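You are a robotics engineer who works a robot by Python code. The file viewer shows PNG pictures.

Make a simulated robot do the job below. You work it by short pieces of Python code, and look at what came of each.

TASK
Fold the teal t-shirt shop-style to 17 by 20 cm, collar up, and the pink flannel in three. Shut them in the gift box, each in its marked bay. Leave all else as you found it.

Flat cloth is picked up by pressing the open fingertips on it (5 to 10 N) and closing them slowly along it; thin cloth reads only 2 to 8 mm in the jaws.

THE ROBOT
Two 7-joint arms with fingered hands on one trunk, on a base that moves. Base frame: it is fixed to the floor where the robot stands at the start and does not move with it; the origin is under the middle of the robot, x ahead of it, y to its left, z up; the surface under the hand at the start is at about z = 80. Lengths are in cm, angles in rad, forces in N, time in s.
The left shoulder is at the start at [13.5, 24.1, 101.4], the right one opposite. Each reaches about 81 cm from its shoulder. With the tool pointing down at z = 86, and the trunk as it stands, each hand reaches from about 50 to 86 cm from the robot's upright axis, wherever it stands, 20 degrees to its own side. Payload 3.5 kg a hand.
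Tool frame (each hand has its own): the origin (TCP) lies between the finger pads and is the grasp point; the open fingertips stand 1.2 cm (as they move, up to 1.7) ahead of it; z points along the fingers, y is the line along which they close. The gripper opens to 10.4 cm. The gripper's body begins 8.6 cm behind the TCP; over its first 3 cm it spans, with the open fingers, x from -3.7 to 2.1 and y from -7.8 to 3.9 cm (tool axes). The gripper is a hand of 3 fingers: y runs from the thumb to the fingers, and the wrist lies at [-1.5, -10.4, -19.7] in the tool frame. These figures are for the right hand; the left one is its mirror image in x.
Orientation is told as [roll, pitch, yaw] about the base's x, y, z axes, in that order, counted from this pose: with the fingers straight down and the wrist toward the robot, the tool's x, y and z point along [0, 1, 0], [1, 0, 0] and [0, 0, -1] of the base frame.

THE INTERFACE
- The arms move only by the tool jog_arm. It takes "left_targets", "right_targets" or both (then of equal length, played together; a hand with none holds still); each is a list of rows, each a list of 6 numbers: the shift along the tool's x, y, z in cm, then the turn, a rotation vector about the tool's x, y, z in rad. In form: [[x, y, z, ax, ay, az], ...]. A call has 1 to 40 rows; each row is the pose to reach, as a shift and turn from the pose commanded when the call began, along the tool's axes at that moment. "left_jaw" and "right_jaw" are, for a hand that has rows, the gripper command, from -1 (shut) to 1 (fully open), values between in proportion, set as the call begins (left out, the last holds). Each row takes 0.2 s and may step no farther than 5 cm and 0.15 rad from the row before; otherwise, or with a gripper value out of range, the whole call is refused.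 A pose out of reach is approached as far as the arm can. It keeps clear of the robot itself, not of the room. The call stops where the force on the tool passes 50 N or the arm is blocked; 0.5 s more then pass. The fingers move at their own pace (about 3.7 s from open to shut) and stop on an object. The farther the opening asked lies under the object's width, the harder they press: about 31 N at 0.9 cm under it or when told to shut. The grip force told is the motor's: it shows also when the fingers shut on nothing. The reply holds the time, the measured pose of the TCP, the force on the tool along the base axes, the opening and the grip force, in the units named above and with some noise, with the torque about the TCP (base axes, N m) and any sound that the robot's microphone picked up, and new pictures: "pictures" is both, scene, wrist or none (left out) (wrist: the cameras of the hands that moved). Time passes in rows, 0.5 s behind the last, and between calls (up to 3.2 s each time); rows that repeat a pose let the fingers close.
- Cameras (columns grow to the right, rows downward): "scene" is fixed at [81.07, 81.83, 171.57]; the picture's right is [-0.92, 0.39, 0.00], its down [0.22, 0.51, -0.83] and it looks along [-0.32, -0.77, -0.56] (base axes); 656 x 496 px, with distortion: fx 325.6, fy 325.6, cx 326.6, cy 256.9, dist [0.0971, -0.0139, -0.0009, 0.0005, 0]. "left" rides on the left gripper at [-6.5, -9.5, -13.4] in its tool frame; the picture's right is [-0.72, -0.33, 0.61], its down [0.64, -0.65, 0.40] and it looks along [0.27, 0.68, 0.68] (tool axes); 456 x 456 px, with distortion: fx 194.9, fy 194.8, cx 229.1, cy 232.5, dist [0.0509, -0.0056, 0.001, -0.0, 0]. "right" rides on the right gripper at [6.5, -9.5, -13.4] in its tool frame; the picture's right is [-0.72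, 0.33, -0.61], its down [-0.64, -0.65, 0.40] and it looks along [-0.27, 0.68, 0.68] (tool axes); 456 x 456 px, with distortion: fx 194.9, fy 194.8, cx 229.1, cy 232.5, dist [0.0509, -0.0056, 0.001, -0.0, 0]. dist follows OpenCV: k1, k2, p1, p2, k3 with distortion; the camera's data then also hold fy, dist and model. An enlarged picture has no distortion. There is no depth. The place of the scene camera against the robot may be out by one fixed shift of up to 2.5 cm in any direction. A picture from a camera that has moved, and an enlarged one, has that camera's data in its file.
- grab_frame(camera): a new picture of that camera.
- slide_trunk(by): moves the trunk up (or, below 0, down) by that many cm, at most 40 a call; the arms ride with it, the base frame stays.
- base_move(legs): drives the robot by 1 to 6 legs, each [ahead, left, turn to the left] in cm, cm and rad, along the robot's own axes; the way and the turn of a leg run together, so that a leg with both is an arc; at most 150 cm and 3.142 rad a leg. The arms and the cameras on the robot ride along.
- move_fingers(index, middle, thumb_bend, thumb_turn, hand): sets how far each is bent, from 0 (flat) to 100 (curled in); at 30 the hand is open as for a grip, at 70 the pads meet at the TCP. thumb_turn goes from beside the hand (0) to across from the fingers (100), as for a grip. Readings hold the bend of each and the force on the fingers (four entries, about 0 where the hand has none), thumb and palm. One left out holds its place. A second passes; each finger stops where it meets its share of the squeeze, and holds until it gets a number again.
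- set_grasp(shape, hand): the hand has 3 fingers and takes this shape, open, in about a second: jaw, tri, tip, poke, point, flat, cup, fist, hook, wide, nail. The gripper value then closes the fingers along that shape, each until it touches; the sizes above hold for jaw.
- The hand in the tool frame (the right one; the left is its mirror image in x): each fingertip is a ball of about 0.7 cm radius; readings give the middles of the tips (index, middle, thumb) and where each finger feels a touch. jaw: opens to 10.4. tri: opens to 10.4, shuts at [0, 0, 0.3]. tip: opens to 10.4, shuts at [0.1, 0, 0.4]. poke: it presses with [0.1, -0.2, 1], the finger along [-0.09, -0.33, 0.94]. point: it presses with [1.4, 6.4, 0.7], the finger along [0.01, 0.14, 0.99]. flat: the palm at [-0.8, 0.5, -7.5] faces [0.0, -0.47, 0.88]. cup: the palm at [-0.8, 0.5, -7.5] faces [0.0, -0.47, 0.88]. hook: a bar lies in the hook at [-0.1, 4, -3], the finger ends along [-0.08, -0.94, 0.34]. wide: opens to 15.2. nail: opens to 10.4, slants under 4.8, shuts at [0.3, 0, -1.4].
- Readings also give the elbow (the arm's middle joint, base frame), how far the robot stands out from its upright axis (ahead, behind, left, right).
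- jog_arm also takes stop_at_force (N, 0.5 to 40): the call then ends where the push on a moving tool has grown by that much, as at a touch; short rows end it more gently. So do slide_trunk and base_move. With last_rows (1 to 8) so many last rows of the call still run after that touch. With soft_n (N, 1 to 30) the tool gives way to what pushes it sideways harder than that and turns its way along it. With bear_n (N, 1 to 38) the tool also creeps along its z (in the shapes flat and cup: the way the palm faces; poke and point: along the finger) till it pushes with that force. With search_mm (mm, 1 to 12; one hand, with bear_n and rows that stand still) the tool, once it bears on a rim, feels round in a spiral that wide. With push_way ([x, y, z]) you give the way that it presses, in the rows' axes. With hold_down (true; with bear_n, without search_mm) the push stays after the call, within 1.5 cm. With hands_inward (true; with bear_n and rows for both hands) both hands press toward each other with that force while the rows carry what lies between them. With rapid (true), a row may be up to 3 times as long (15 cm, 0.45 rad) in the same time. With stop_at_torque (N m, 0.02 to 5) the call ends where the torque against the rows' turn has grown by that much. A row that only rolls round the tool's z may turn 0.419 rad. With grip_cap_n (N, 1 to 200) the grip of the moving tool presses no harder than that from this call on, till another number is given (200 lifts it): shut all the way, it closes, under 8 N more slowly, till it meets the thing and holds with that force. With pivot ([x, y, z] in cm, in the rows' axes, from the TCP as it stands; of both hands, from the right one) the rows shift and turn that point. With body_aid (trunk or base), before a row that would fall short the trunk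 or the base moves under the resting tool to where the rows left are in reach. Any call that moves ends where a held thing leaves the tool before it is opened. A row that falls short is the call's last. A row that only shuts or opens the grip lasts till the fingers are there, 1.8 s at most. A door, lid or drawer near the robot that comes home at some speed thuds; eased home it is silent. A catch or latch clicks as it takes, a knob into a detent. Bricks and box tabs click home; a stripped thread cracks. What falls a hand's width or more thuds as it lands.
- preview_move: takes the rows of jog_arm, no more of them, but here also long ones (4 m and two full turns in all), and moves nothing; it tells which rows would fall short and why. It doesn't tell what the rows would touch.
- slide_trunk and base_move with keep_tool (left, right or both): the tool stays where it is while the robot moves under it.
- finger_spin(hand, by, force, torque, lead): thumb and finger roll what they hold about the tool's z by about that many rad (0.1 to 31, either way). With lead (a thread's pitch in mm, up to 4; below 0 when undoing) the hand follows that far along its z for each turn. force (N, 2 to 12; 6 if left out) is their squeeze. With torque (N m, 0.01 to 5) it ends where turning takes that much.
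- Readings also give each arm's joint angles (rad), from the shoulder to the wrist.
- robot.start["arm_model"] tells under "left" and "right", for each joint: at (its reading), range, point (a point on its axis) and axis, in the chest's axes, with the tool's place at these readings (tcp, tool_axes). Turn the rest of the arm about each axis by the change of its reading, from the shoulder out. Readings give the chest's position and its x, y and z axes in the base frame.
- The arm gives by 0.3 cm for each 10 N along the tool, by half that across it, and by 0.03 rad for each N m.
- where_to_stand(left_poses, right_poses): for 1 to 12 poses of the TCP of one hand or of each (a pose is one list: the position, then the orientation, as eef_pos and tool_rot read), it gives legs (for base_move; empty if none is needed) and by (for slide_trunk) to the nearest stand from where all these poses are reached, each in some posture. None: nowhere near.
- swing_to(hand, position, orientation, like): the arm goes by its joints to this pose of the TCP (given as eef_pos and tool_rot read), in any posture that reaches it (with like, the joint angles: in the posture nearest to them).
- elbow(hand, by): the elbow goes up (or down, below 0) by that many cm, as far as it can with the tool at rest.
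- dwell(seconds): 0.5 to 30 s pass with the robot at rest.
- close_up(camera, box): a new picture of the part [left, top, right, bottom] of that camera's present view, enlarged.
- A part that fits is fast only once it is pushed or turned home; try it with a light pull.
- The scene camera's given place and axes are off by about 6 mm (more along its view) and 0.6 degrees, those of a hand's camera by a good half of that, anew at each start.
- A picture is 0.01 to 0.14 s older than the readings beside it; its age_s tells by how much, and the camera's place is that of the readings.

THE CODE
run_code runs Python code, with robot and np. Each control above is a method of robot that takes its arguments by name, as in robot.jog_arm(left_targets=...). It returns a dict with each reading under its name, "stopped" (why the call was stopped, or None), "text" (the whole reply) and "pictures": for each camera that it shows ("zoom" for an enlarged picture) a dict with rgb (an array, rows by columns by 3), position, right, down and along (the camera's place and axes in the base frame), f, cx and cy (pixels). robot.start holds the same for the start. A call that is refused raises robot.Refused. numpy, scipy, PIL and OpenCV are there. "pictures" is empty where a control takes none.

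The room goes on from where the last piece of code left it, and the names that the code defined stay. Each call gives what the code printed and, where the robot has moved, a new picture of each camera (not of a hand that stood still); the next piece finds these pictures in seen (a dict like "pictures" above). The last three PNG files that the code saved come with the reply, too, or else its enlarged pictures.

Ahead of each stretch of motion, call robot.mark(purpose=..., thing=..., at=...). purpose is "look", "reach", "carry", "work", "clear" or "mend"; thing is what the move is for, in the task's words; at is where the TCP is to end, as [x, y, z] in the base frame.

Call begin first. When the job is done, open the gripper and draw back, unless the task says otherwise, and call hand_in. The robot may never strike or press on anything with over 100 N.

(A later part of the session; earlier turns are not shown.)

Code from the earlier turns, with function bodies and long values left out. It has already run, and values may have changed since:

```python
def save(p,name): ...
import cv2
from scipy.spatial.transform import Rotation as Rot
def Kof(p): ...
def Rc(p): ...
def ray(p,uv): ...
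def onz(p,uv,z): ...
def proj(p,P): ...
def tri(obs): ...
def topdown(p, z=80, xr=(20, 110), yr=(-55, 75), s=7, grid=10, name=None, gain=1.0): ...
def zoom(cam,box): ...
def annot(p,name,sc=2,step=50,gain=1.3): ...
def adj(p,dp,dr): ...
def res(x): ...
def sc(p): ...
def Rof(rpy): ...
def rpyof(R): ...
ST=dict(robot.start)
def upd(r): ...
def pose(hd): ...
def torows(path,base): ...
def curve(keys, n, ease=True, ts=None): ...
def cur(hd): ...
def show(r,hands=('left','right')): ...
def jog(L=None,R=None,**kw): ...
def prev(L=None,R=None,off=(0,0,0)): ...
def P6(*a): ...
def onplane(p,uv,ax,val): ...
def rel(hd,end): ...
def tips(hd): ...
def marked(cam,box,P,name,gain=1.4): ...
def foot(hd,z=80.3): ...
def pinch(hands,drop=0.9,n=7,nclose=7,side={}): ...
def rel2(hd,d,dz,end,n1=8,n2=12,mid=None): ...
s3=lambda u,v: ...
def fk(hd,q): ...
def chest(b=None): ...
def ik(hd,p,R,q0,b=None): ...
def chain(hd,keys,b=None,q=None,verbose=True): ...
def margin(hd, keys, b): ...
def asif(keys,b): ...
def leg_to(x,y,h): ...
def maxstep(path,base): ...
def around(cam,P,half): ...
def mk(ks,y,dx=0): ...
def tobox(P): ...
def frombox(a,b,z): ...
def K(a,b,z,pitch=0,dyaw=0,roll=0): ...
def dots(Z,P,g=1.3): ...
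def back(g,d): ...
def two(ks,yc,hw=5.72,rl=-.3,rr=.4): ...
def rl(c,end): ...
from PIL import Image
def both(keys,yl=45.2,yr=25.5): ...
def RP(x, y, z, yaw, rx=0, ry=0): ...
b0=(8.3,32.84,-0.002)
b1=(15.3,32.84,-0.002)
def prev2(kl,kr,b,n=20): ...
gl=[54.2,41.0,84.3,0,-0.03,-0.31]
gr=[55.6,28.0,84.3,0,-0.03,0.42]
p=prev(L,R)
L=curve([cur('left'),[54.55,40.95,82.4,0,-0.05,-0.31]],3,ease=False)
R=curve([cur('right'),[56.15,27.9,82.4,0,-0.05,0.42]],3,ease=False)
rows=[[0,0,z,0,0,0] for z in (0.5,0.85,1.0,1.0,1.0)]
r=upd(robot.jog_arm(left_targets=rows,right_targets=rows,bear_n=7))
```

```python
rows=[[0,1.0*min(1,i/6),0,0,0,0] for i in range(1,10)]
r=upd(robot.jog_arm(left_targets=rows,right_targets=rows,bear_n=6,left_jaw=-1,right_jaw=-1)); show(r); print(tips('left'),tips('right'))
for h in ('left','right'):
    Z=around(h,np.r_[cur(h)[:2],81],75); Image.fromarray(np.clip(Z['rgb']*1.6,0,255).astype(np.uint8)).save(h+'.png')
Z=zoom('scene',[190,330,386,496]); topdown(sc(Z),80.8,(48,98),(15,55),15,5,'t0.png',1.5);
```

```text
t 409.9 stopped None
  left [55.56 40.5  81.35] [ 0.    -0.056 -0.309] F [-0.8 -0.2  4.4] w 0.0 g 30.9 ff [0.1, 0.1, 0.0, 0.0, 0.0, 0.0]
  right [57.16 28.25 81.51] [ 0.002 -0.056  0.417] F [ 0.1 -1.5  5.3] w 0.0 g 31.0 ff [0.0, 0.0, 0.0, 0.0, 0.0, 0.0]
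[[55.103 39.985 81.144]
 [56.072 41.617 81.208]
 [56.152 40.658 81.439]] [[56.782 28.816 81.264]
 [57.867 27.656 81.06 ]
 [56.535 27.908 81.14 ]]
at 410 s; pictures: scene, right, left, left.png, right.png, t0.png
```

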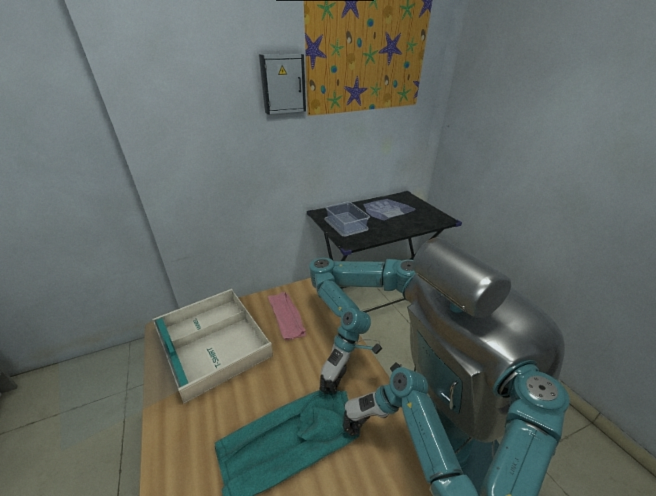

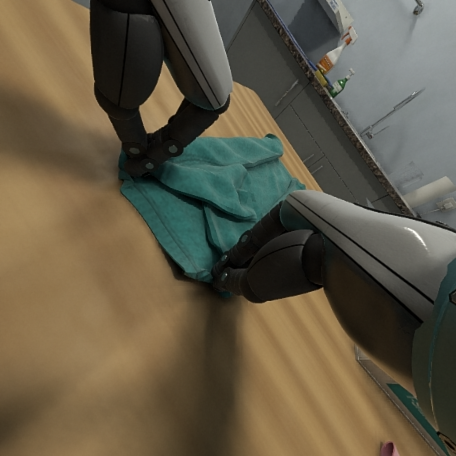

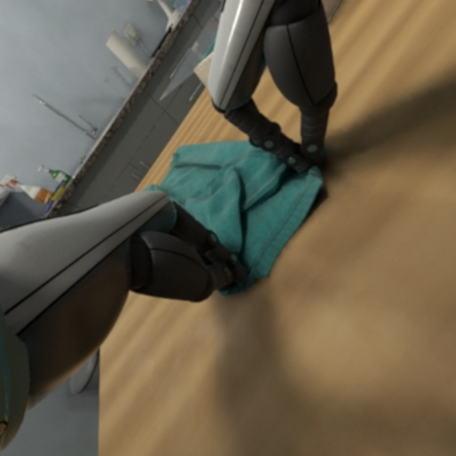

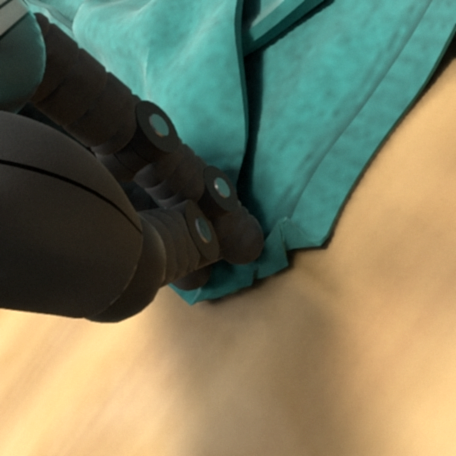

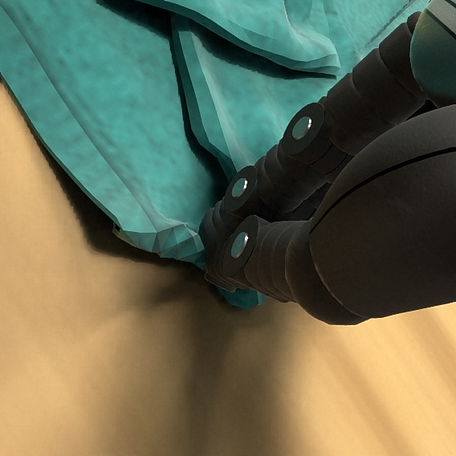

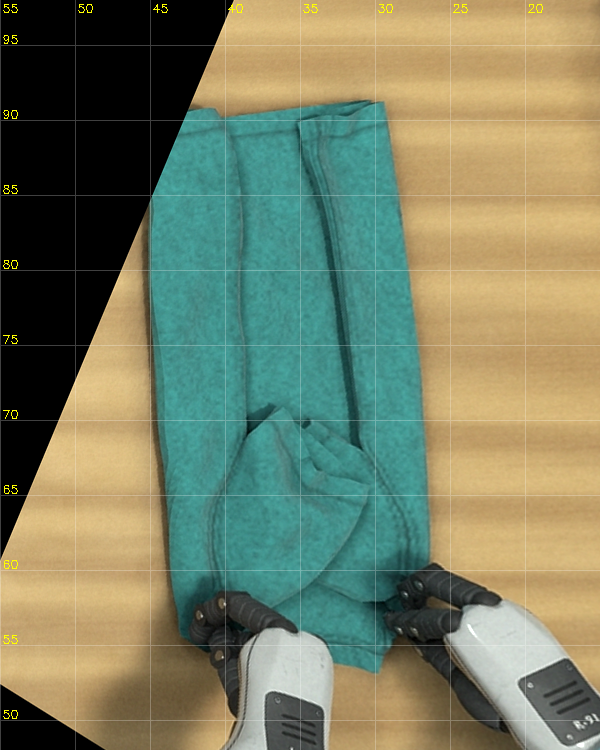

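```python
robot.mark(purpose='work',thing='teal t-shirt shoulders',at=[56,40.6,84])
cl,cr=cur('left'),cur('right')
r=jog(curve([cl,cl+[0.2,0.1,2.8,0,0,0]],4),curve([cr,cr+[0.2,-0.1,2.8,0,0,0]],4)); print(r['left_fingertips'],r['right_fingertips'])
for h in ('left','right'):
    Z=around(h,np.r_[cur(h)[:2],82],100); Image.fromarray(np.clip(Z['rgb']*1.6,0,255).astype(np.uint8)).save(h+'.png')
```

```text
t 411.3 stopped None
  left [55.75 40.69 83.9 ] [ 0.    -0.052 -0.309] F [ 0.2  0.  -0.7] w 0.0 g 22.4 ff [0.1, 0.1, 0.0, 0.1, 0.0, 0.0]
  right [57.37 28.19 84.12] [ 0.005 -0.052  0.419] F [-0.1 -0.2 -0.5] w 0.0 g 31.1 ff [0.0, 0.0, 0.0, 0.1, 0.0, 0.0]
[[-0.67, -0.17, 0.19], [1.3, 0.24, 0.3], [0.18, 0.43, -0.06]] [[0.67, -0.13, 0.24], [-0.83, 0.38, 0.47], [-0.06, -0.73, 0.33]]
at 412 s; pictures: scene, right, left, left.png, right.png
```

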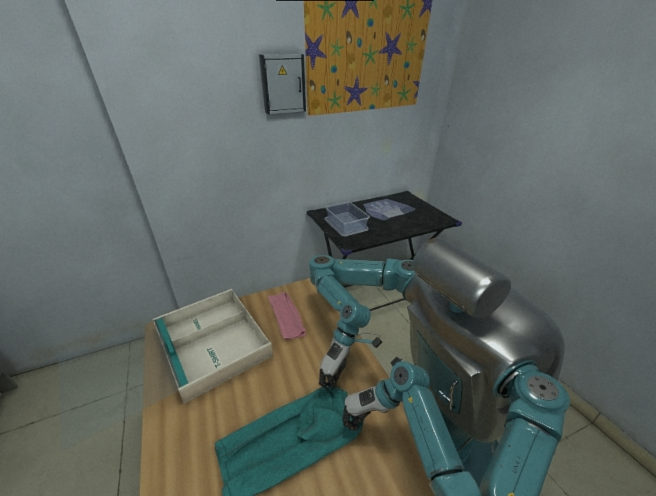

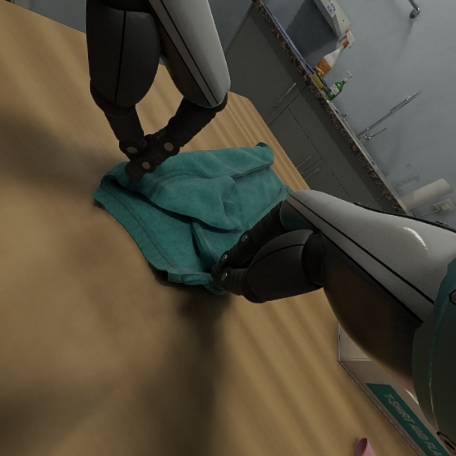

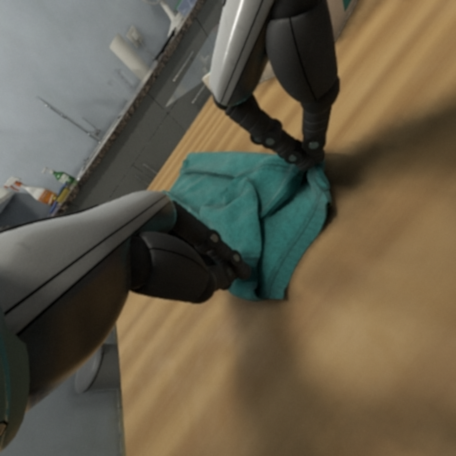

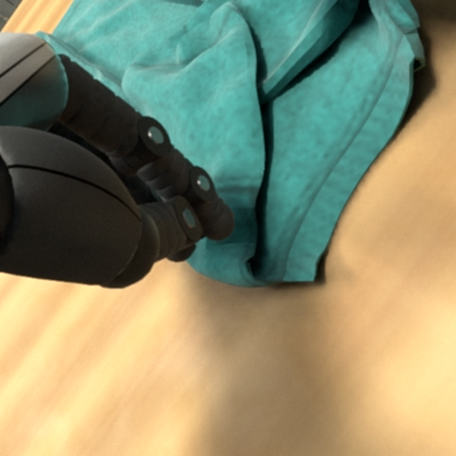

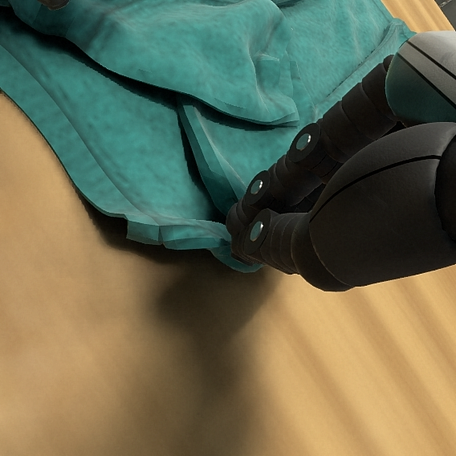

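```python
Zl=around('left',np.r_[cur('left')[:2],81],80); Zr=zoom('right',[70,120,200,250])
topdown(Zl,80.9,(48,66),(30,48),34,1,'t1.png',1.5); topdown(Zr,80.9,(48,66),(30,48),34,1,'t2.png',1.8)
Zs=zoom('scene',[320,400,380,460]); topdown(sc(Zs),80.9,(48,66),(30,48),34,1,'t0.png',1.7);
```

```text
at 416 s; pictures: t1.png, t2.png, t0.png
```

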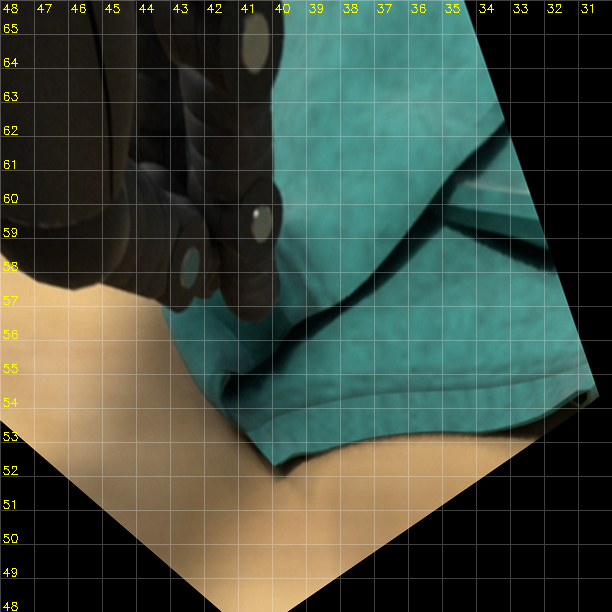

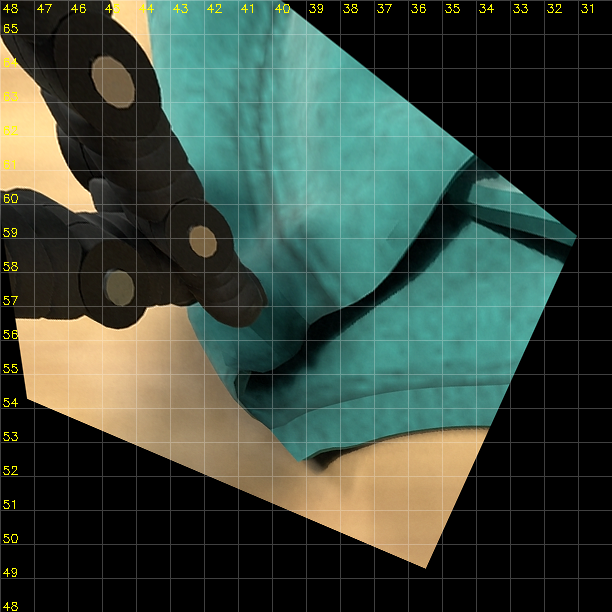

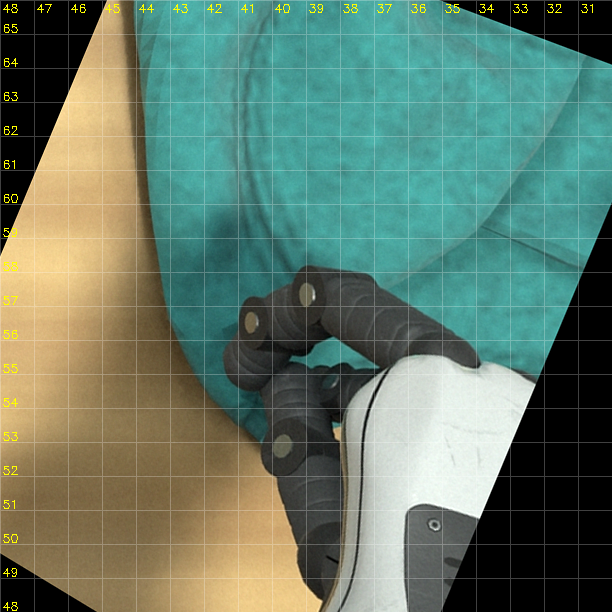

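```python
robot.mark(purpose='mend',thing='teal t-shirt left shoulder',at=[56.9,40.6,81.4])
L=curve([cur('left'),[56.6,40.65,83.9,0,-0.05,-0.26],[56.9,40.6,83.3,0,-0.05,-0.25],[56.9,40.6,82.4,0,-0.05,-0.25]],9,ts=[0,4,7,9],ease=False)
r=jog(L,None,left_jaw=-0.38)
rows=[[0,0,z,0,0,0] for z in (0.5,0.85,1.0,1.0,1.0)]
r=upd(robot.jog_arm(left_targets=rows,bear_n=8)); show(r,['left']); print(tips('left'))
Z=around('left',np.r_[cur('left')[:2],81],65); Image.fromarray(np.clip(Z['rgb']*1.6,0,255).astype(np.uint8)).save('left.png')
Zr=zoom('right',[70,120,200,250]);Image.fromarray(np.clip(Zr['rgb']*1.8,0,255).astype(np.uint8)).save('right.png')
```

```text
t 417.8 stopped None
  left [56.93 40.58 82.47] [ 0.    -0.051 -0.251] F [ 0.  -0.2 -0.3] w 3.39 g 0.0 ff [0.0, 0.1, 0.0, 0.0, 0.0, 0.1]
t 419.4 stopped None
  left [57.08 40.52 81.28] [-0.002 -0.058 -0.243] F [1.2 0.  6.2] w 2.69 g 2.5 ff [0.0, 0.0, 0.1, 0.0, 0.0, 0.1]
[[58.642 39.504 81.143]
 [59.199 41.076 81.109]
 [55.598 40.897 81.051]]
at 420 s; pictures: scene, left, left.png, right.png
```

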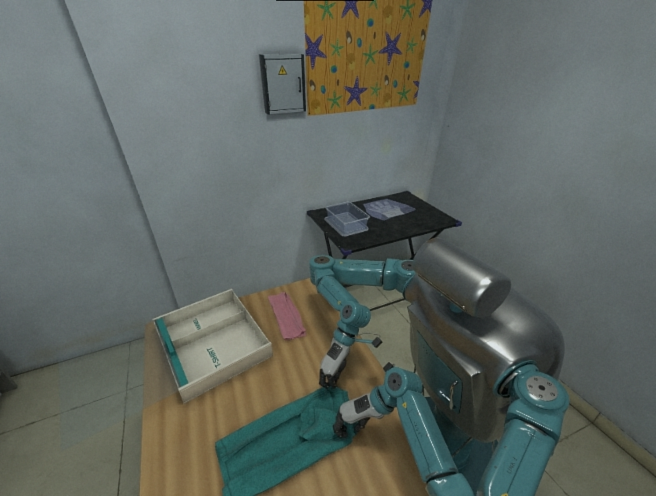

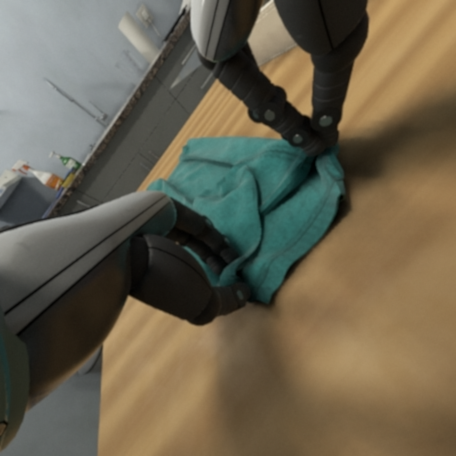

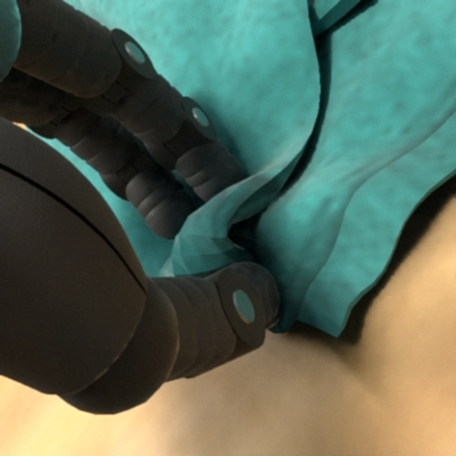

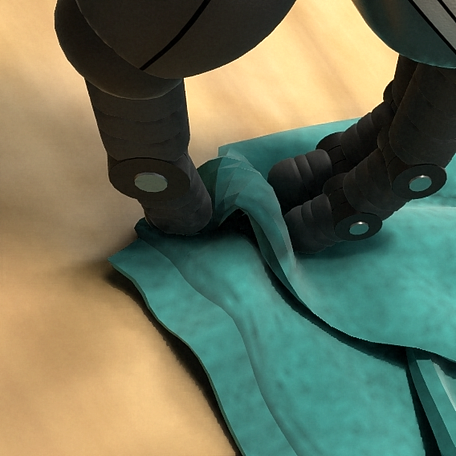

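```python
rows=[[0,0.6*min(1,i/5),0,0,0,0] for i in range(1,8)]
r=upd(robot.jog_arm(left_targets=rows,bear_n=8,left_jaw=-1)); show(r,['left']); print(tips('left'),r['left_fingertips'])
robot.mark(purpose='work',thing='teal t-shirt half fold',at=[62,40.9,87])
cl=cur('left')
r=jog(curve([cl,cl+[0.2,0.2,3.1,0,0,0]],4),None); print(r['left_fingertips'])
Z=around('left',np.r_[cur('left')[:2],83],100); Image.fromarray(np.clip(Z['rgb']*1.6,0,255).astype(np.uint8)).save('left.png')
Zr=zoom('right',[60,100,280,320]);Image.fromarray(np.clip(Zr['rgb']*1.8,0,255).astype(np.uint8)).save('right.png')
Z=zoom('scene',[190,330,386,496]); topdown(sc(Z),80.8,(48,98),(15,55),15,5,'t0.png',1.5);
```

```text
t 424.9 stopped None
  left [57.67 40.49 81.29] [-0.002 -0.061 -0.241] F [-1.4  0.6  9.4] w 0.49 g 30.6 ff [0.1, 0.0, 0.0, 0.1, 0.1, 0.0]
[[58.39  39.664 81.045]
 [58.451 41.41  81.16 ]
 [57.127 40.407 81.239]] [[-0.63, 0.88, 0.3], [1.08, 0.53, 0.16], [-0.21, -0.51, 0.02]]
t 426.4 stopped None
  left [57.83 40.71 83.95] [ 0.    -0.054 -0.243] F [ 0.  -0.4 -0.7] w 0.07 g 30.5 ff [0.0, 0.1, 0.0, 0.0, 0.0, 0.1]
[[-0.69, 0.93, 0.32], [1.18, 0.31, 0.27], [-0.16, -0.5, 0.05]]
at 427 s; pictures: scene, left, left.png, right.png, t0.png
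```

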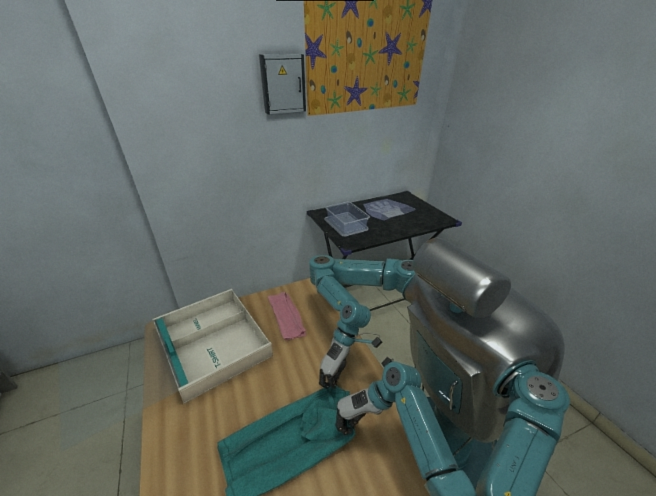

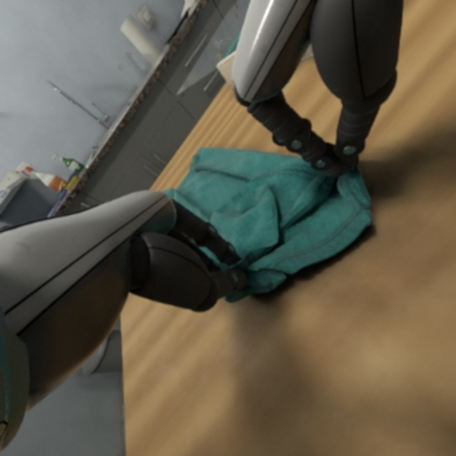

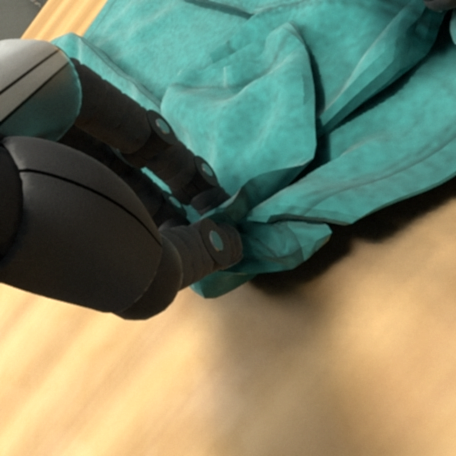

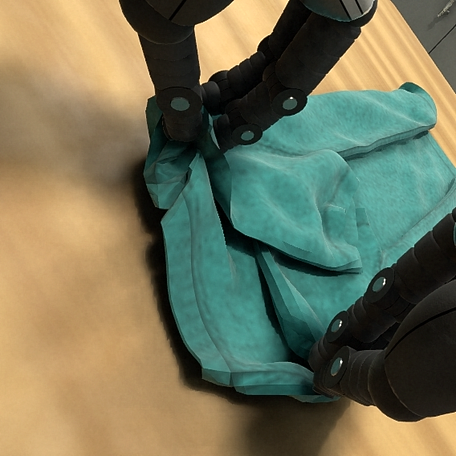

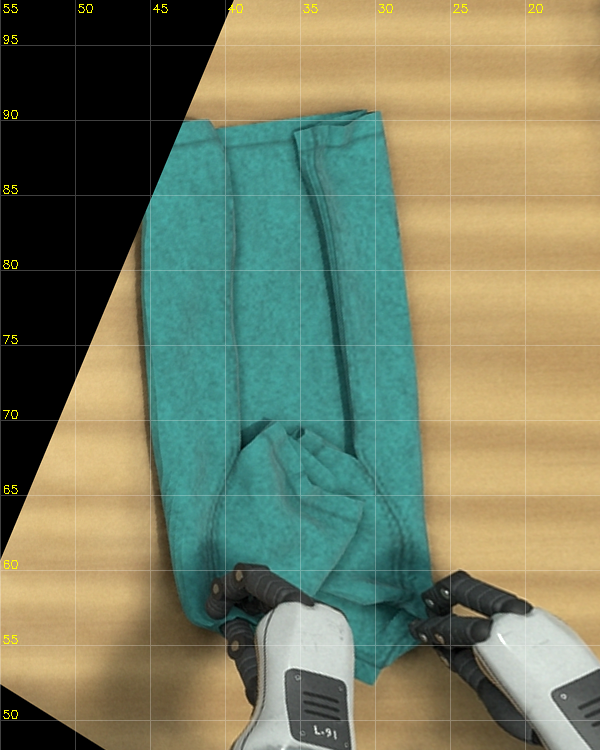

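```python
print(cur('left'),cur('right'),ST['robot x, y, heading'],ST['left_grasp_force'],ST['right_grasp_force'])
robot.mark(purpose='work',thing='teal t-shirt half fold',at=[83.1,42.9,85])
kl=[RP(59.3,40.9,86.8,-0.2,-0.04,0.02),RP(62.5,41.2,89,-0.12,-0.1,0.12),RP(66.5,41.5,89.8,-0.05,-0.16,0.22)]
kr=[RP(59.5,28.3,86.9,0.38,0.04,0.02),RP(63.3,28.6,89,0.3,0.1,0.12),RP(68,28.9,89.8,0.22,0.16,0.22)]
L=curve([cur('left')]+kl,11);R=curve([cur('right')]+kr,11)
p=prev(L,R)
if 'every row' in p['text']:
    r=jog(L,R)
    Z=zoom('scene',[200,360,380,496]); Image.fromarray(np.clip(Z['rgb']*1.6,0,255).astype(np.uint8)).save('z0.png')
```

```text
[57.83  40.71  83.95   0.    -0.054 -0.243] [57.33  28.22  84.09   0.005 -0.052  0.419] [8.18, 35.31, -0.006] 30.5 31.0
every row is in reach
left fingertips at the last pose, as now bent (base frame): [[67.3, 40.6, 89.3], [66.6, 42.7, 89.3], [66.0, 41.2, 89.7]]
right fingertips at the last pose, as now bent (base frame): [[67.7, 29.5, 89.6], [68.5, 28.2, 89.1], [67.4, 28.7, 89.6]]
t 429.7 stopped None
  left [66.5  41.44 89.76] [-0.171  0.211 -0.058] F [ 0.2  0.7 -0.4] w 0.0 g 30.9 ff [0.0, 0.1, 0.0, 0.0, 0.1, 0.1]
  right [68.   28.89 89.78] [0.204 0.175 0.223] F [ 0.1  0.3 -0.4] w 0.0 g 31.1 ff [0.0, 0.1, 0.0, 0.1, 0.0, 0.0]
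at 430 s; pictures: scene, right, left, z0.png
```

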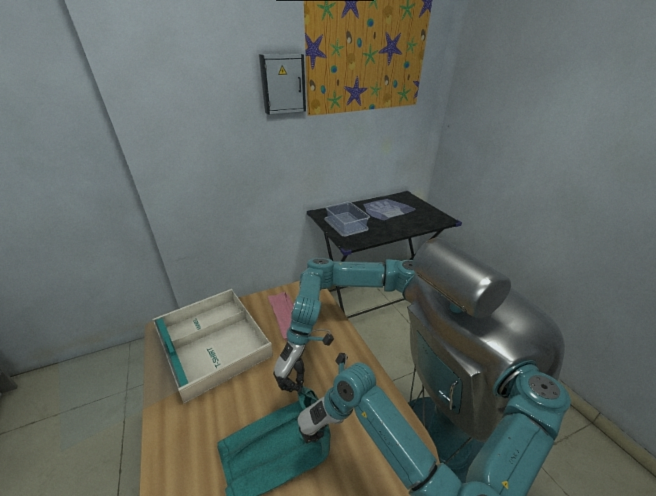

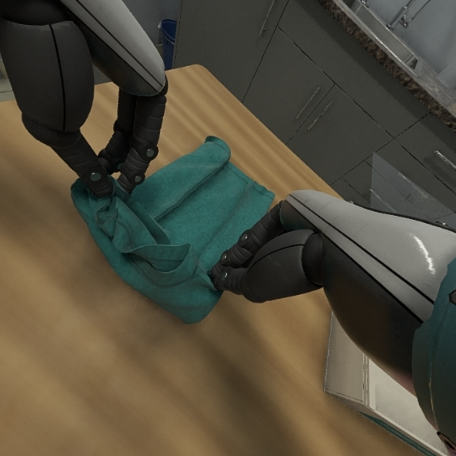

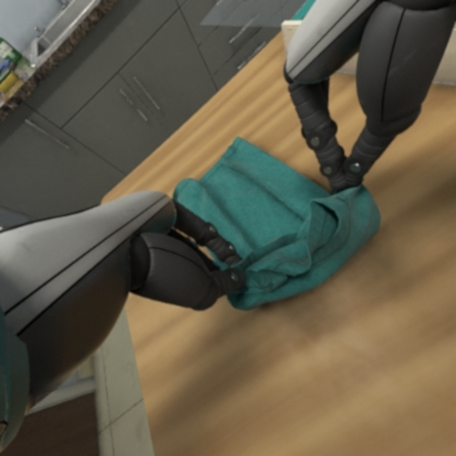

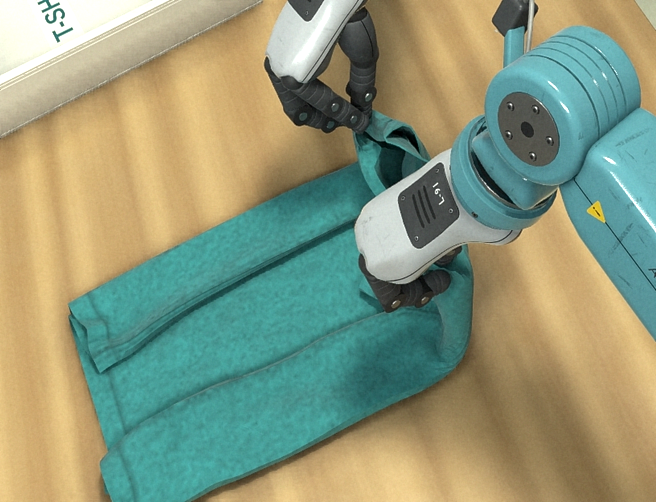

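```python
r=upd(robot.base_move(legs=[leg_to(14.8,35.9,0.0)])); print(r['robot x, y, heading'],r['stopped'],cur('left'),cur('right'))
Z=zoom('scene',[200,360,380,496]); Image.fromarray(np.clip(Z['rgb']*1.6,0,255).astype(np.uint8)).save('z0.png')
kl=[RP(78.3,42.5,88.7,0.02,-0.23,0.34),RP(82.3,42.85,85.8,0.06,-0.26,0.4)]
kr=[RP(80.4,29.95,88.7,0.14,0.23,0.34),RP(84.7,30.3,85.8,0.1,0.26,0.4)]
L=curve([cur('left')]+kl,9);R=curve([cur('right')]+kr,9)
p=prev(L,R)
if 'every row' in p['text']:
    r=jog(L,R)
    Z=zoom('scene',[190,330,386,496]); topdown(sc(Z),81.5,(55,100),(15,55),15,5,'t0.png',1.5);
    q=robot.grab_frame(camera='right')['pictures']['right']; topdown(q,81.5,(55,100),(15,55),15,5,'right.png',1.6);
```

```text
[14.68, 35.81, 0.005] None [73.22  42.4   89.63  -0.176  0.218 -0.052] [74.76  29.86  89.72   0.201  0.182  0.229]
every row is in reach
left fingertips at the last pose, as now bent (base frame): [[83.0, 42.1, 85.2], [82.1, 44.1, 85.4], [81.8, 42.6, 85.9]]
right fingertips at the last pose, as now bent (base frame): [[84.5, 30.9, 85.8], [84.9, 29.6, 85.1], [84.1, 30.2, 85.7]]
t 434.3 stopped None
  left [82.28 42.83 85.84] [-0.235  0.412  0.061] F [0.8 2.2 0.1] w 0.0 g 30.9 ff [0.0, 0.0, 0.0, 0.1, 0.1, 0.0]
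  right [84.72 30.31 85.85] [0.3   0.368 0.103] F [ 0.4  0.4 -1.1] w 0.0 g 30.5 ff [0.1, 0.0, 0.1, 0.1, 0.0, 0.1]
at 435 s; pictures: scene, right, left, z0.png, t0.png, right.png
```

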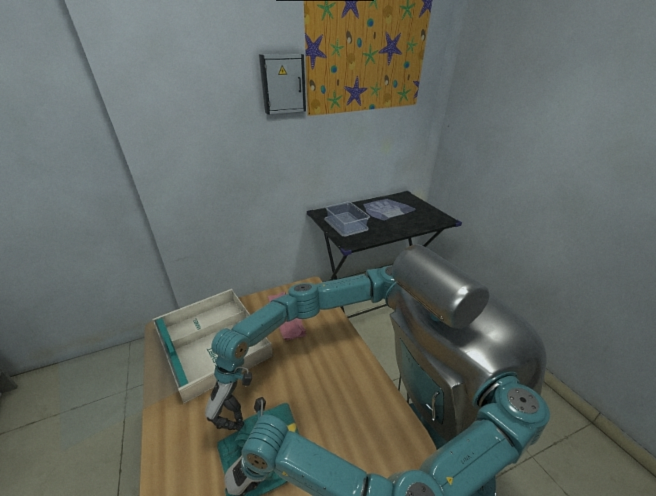

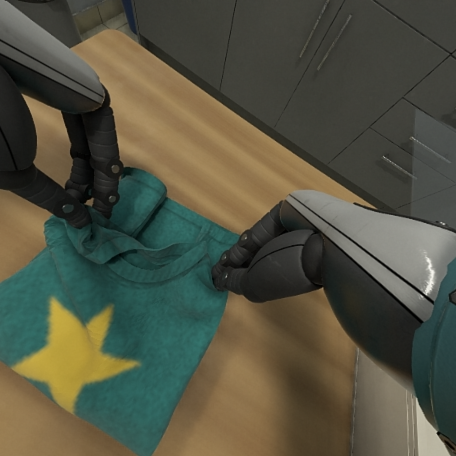

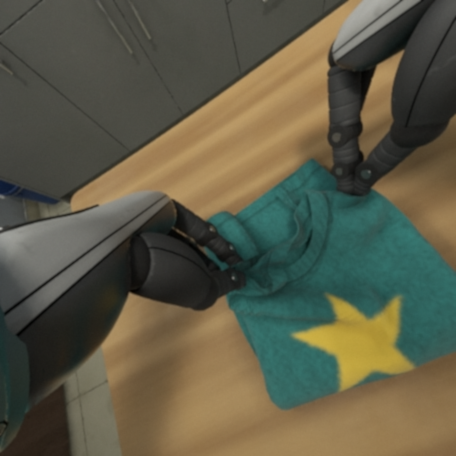

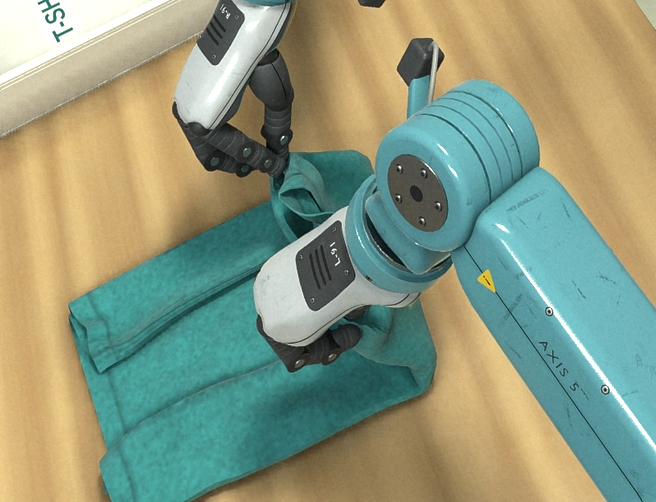

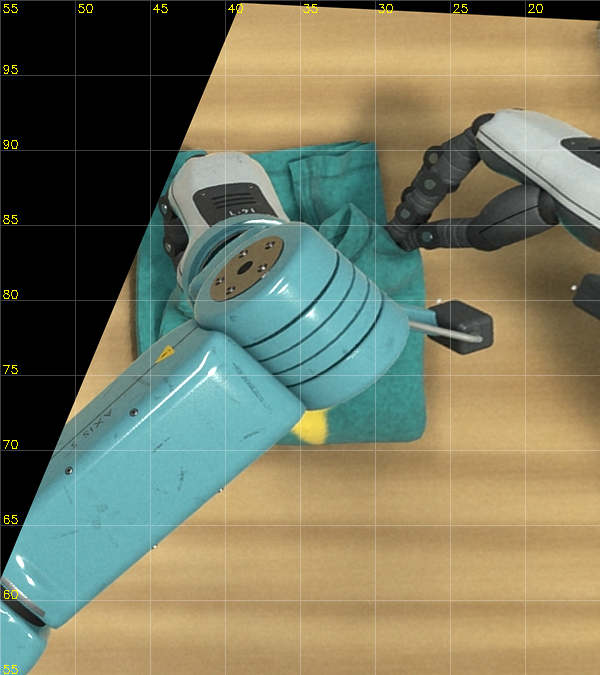

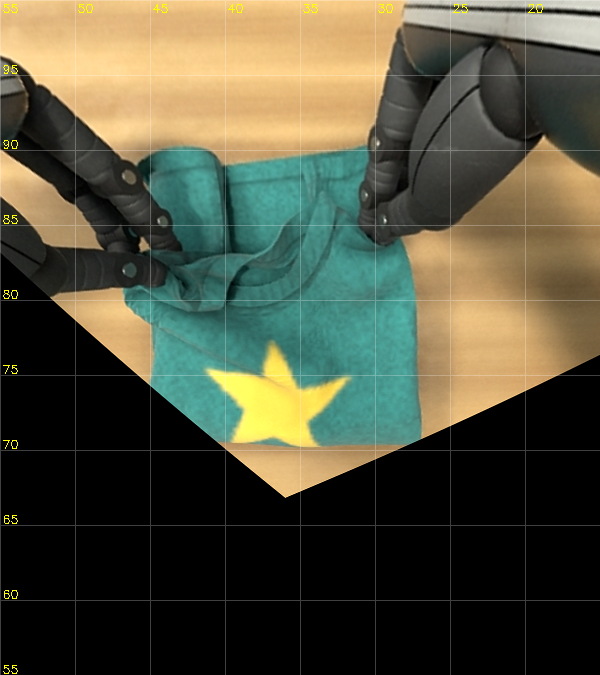

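```python
q=robot.grab_frame(camera='left')['pictures']['left']; topdown(q,81.5,(62,95),(20,53),20,1,'left.png',1.4);
Zr=zoom('right',[0,160,260,420]); Image.fromarray(np.clip(Zr['rgb']*1.7,0,255).astype(np.uint8)).save('z1.png')
Zl=zoom('left',[190,150,400,360]); Image.fromarray(np.clip(Zl['rgb']*1.5,0,255).astype(np.uint8)).save('z2.png')
```

```text
at 438 s; pictures: left.png, z1.png, z2.png
```

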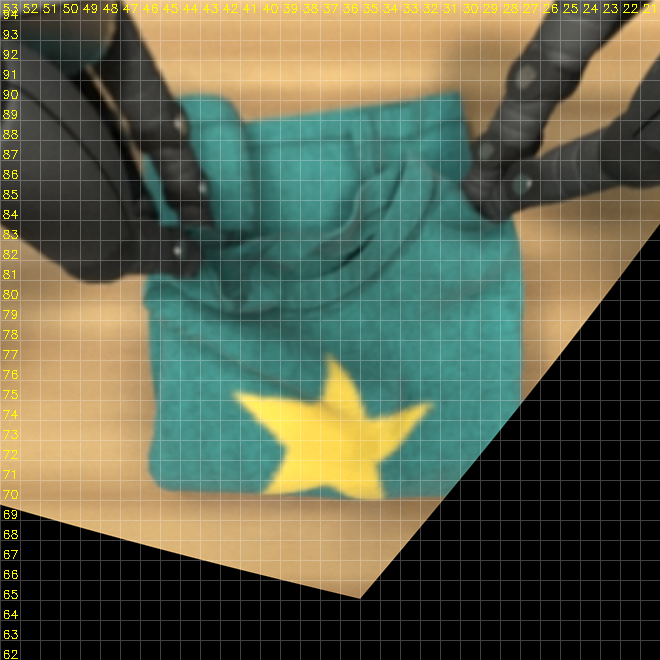

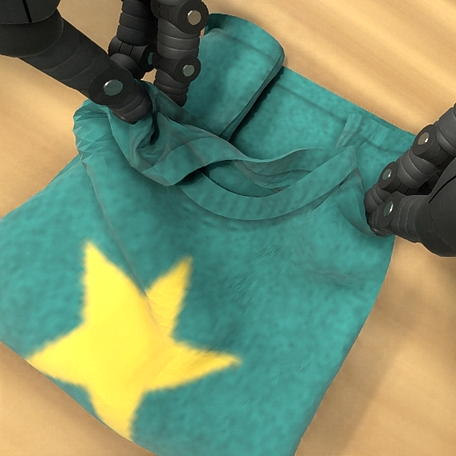

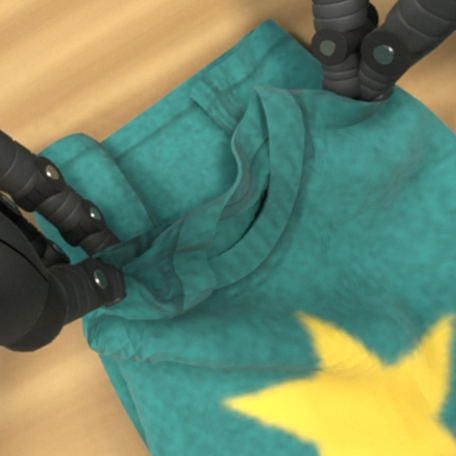

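```python
for nm,a_,b_ in [('neck R',(356,146),(255,88)),('star top',(191,256),(298,312)),('star left',(88,240),(224,402)),('star right',(240,361),(447,315)),('hem R',(417,136),(270,19))]:
    print(nm,tri([(Zr,a_),(Zl,b_)]))
```

```text
neck R (array([86.743, 33.18 , 83.29 ]), [0.040426536703862884, 0.04042653670386145])
star top (array([77.405, 36.657, 82.262]), [0.06774838453013453, 0.06774838453012422])
star left (array([75.373, 41.231, 81.585]), [0.07028662538205854, 0.07028662538208871])
star right (array([74.869, 31.638, 81.676]), [0.008848423954746623, 0.008848423954760466])
hem R (array([89.78 , 30.49 , 82.588]), [0.032592460063684686, 0.03259246006367002])
at 438 s; pictures: none, as the robot has not moved
```

```python
kl=[RP(83.5,42.95,84.4,0.08,-0.24,0.45)]
kr=[RP(88.1,30.5,84.5,0.1,0.26,0.27)]
L=curve([cur('left')]+kl,5);R=curve([cur('right')]+kr,5)
sl=[RP(84.1,43.0,84.3,0.08,-0.24,0.42),RP(88,43.0,83.9,0.08,-0.2,0.25),RP(92,43.3,83.9,0.08,-0.2,0.05),RP(92.5,44,87,0.05,-0.2,-0.05),RP(88,45,92,-0.2,-0.1,-0.05)]
sr=[RP(88.4,30.5,84.4,0.1,0.26,0.25),RP(90.7,30.7,84.0,0.1,0.24,0.13),RP(93,30.8,84.0,0.1,0.24,0.0),RP(93,30,87,0.12,0.22,-0.05),RP(88,29,92,0.35,0.1,-0.05)]
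ts=[0,3,8,12,14.5,19]
L2=curve(kl+sl,19,ts=ts,ease=False);R2=curve(kr+sr,19,ts=ts,ease=False)
p=prev(L+L2,R+R2)
if 'every row' in p['text']:
    r=jog(L,R)
    q=robot.grab_frame(camera='left')['pictures']['left']; topdown(q,81.5,(62,95),(20,53),20,1,'left.png',1.4);
    Zr=zoom('right',[0,180,270,450]); Image.fromarray(np.clip(Zr['rgb']*1.7,0,255).astype(np.uint8)).save('z1.png')
    Z=zoom('scene',[190,330,386,496]); topdown(sc(Z),81.3,(62,95),(20,53),20,1,'t0.png',1.5);
```

```text
every row is in reach
left fingertips at the last pose, as now bent (base frame): [[88.7, 44.1, 91.7], [88.4, 46.3, 91.7], [87.5, 44.9, 91.8]]
right fingertips at the last pose, as now bent (base frame): [[87.6, 29.5, 91.7], [88.7, 28.2, 91.5], [87.6, 28.8, 91.6]]
t 443.3 stopped None
  left [83.5  42.92 84.45] [-0.197  0.471  0.089] F [0.8 1.5 0.3] w 0.0 g 30.9 ff [0.0, 0.1, 0.0, 0.0, 0.0, 0.0]
  right [88.06 30.55 84.5 ] [0.281 0.246 0.099] F [-0.7  0.6 -0.7] w 0.0 g 30.6 ff [0.0, 0.0, 0.0, 0.0, 0.0, 0.0]
at 444 s; pictures: scene, right, left, left.png, z1.png, t0.png
```

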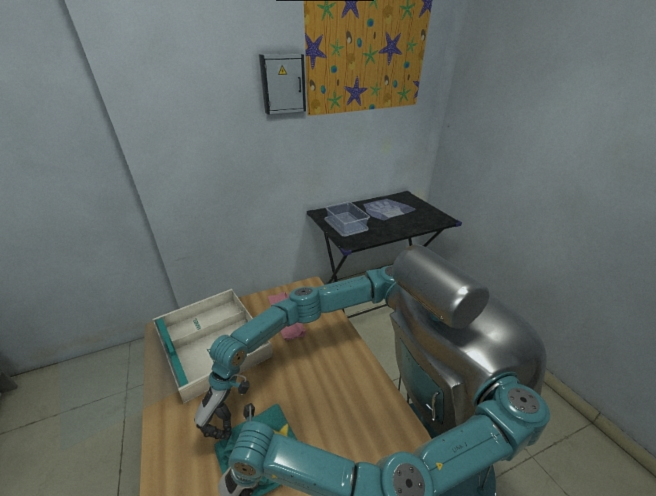

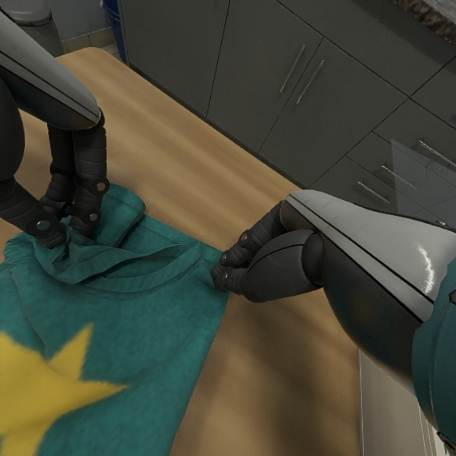

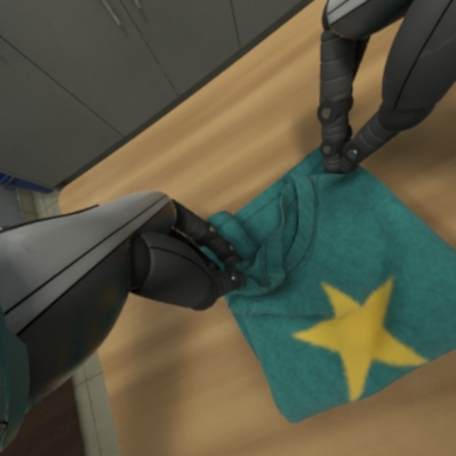

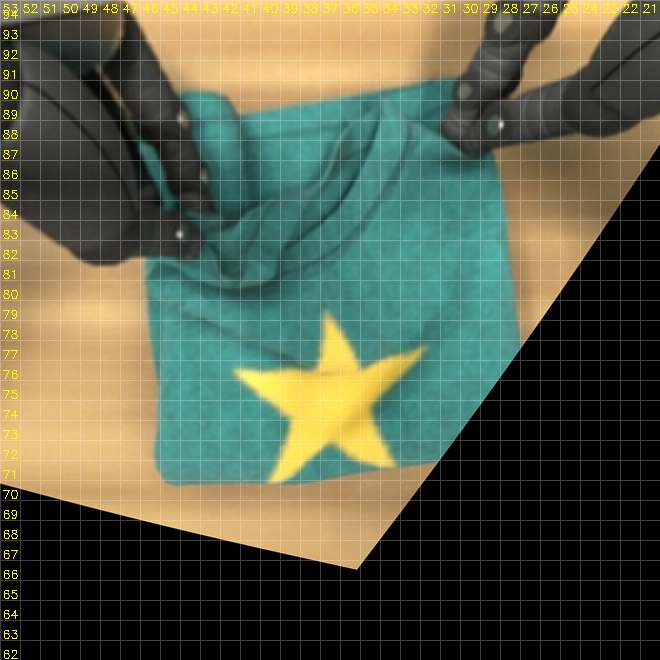

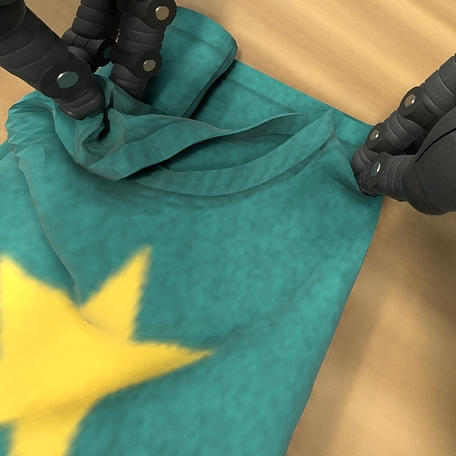

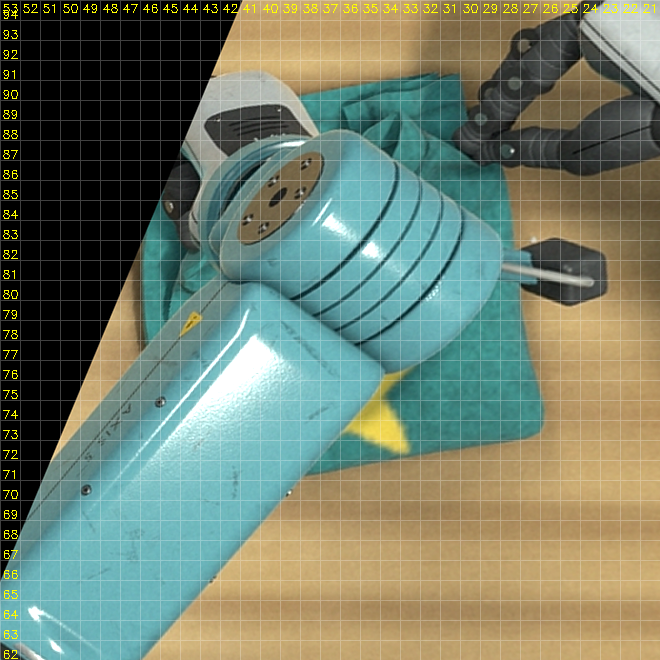

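```python
kl=[RP(83.6,42.95,87.3,0.1,-0.24,0.42),RP(84.6,43.1,88.0,0.12,-0.24,0.42),RP(85.7,43.25,84.5,0.13,-0.24,0.45)]
kr=[RP(88.0,30.55,87.5,0.12,0.26,0.24),RP(89.0,30.7,88.2,0.13,0.26,0.2),RP(90.1,30.85,84.5,0.14,0.26,0.15)]
L=curve([cur('left')]+kl,10);R=curve([cur('right')]+kr,10)
p=prev(L,R)
if 'every row' in p['text']:
    r=jog(L,R)
    q=robot.grab_frame(camera='left')['pictures']['left']; topdown(q,81.5,(62,95),(20,53),20,1,'left.png',1.4);
    Zr=zoom('right',[0,180,270,450]); Image.fromarray(np.clip(Zr['rgb']*1.7,0,255).astype(np.uint8)).save('z1.png')
    Z=zoom('scene',[190,330,386,496]); topdown(sc(Z),81.3,(62,95),(20,53),20,1,'t0.png',1.5);
```

```text
every row is in reach
left fingertips at the last pose, as now bent (base frame): [[86.5, 42.6, 83.8], [85.4, 44.5, 84.0], [85.2, 43.0, 84.5]]
right fingertips at the last pose, as now bent (base frame): [[89.8, 31.4, 84.4], [90.5, 30.0, 83.8], [89.6, 30.7, 84.2]]
t 446.1 stopped None
  left [85.7  43.27 84.48] [-0.182  0.469  0.141] F [1.5 1.6 0.3] w 0.0 g 31.2 ff [0.0, 0.0, 0.0, 0.0, 0.1, 0.0]
  right [90.09 30.75 84.49] [0.283 0.114 0.136] F [ 0.   0.4 -0.5] w 0.0 g 30.7 ff [0.1, 0.0, 0.0, 0.0, 0.0, 0.0]
at 446 s; pictures: scene, right, left, left.png, z1.png, t0.png
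```

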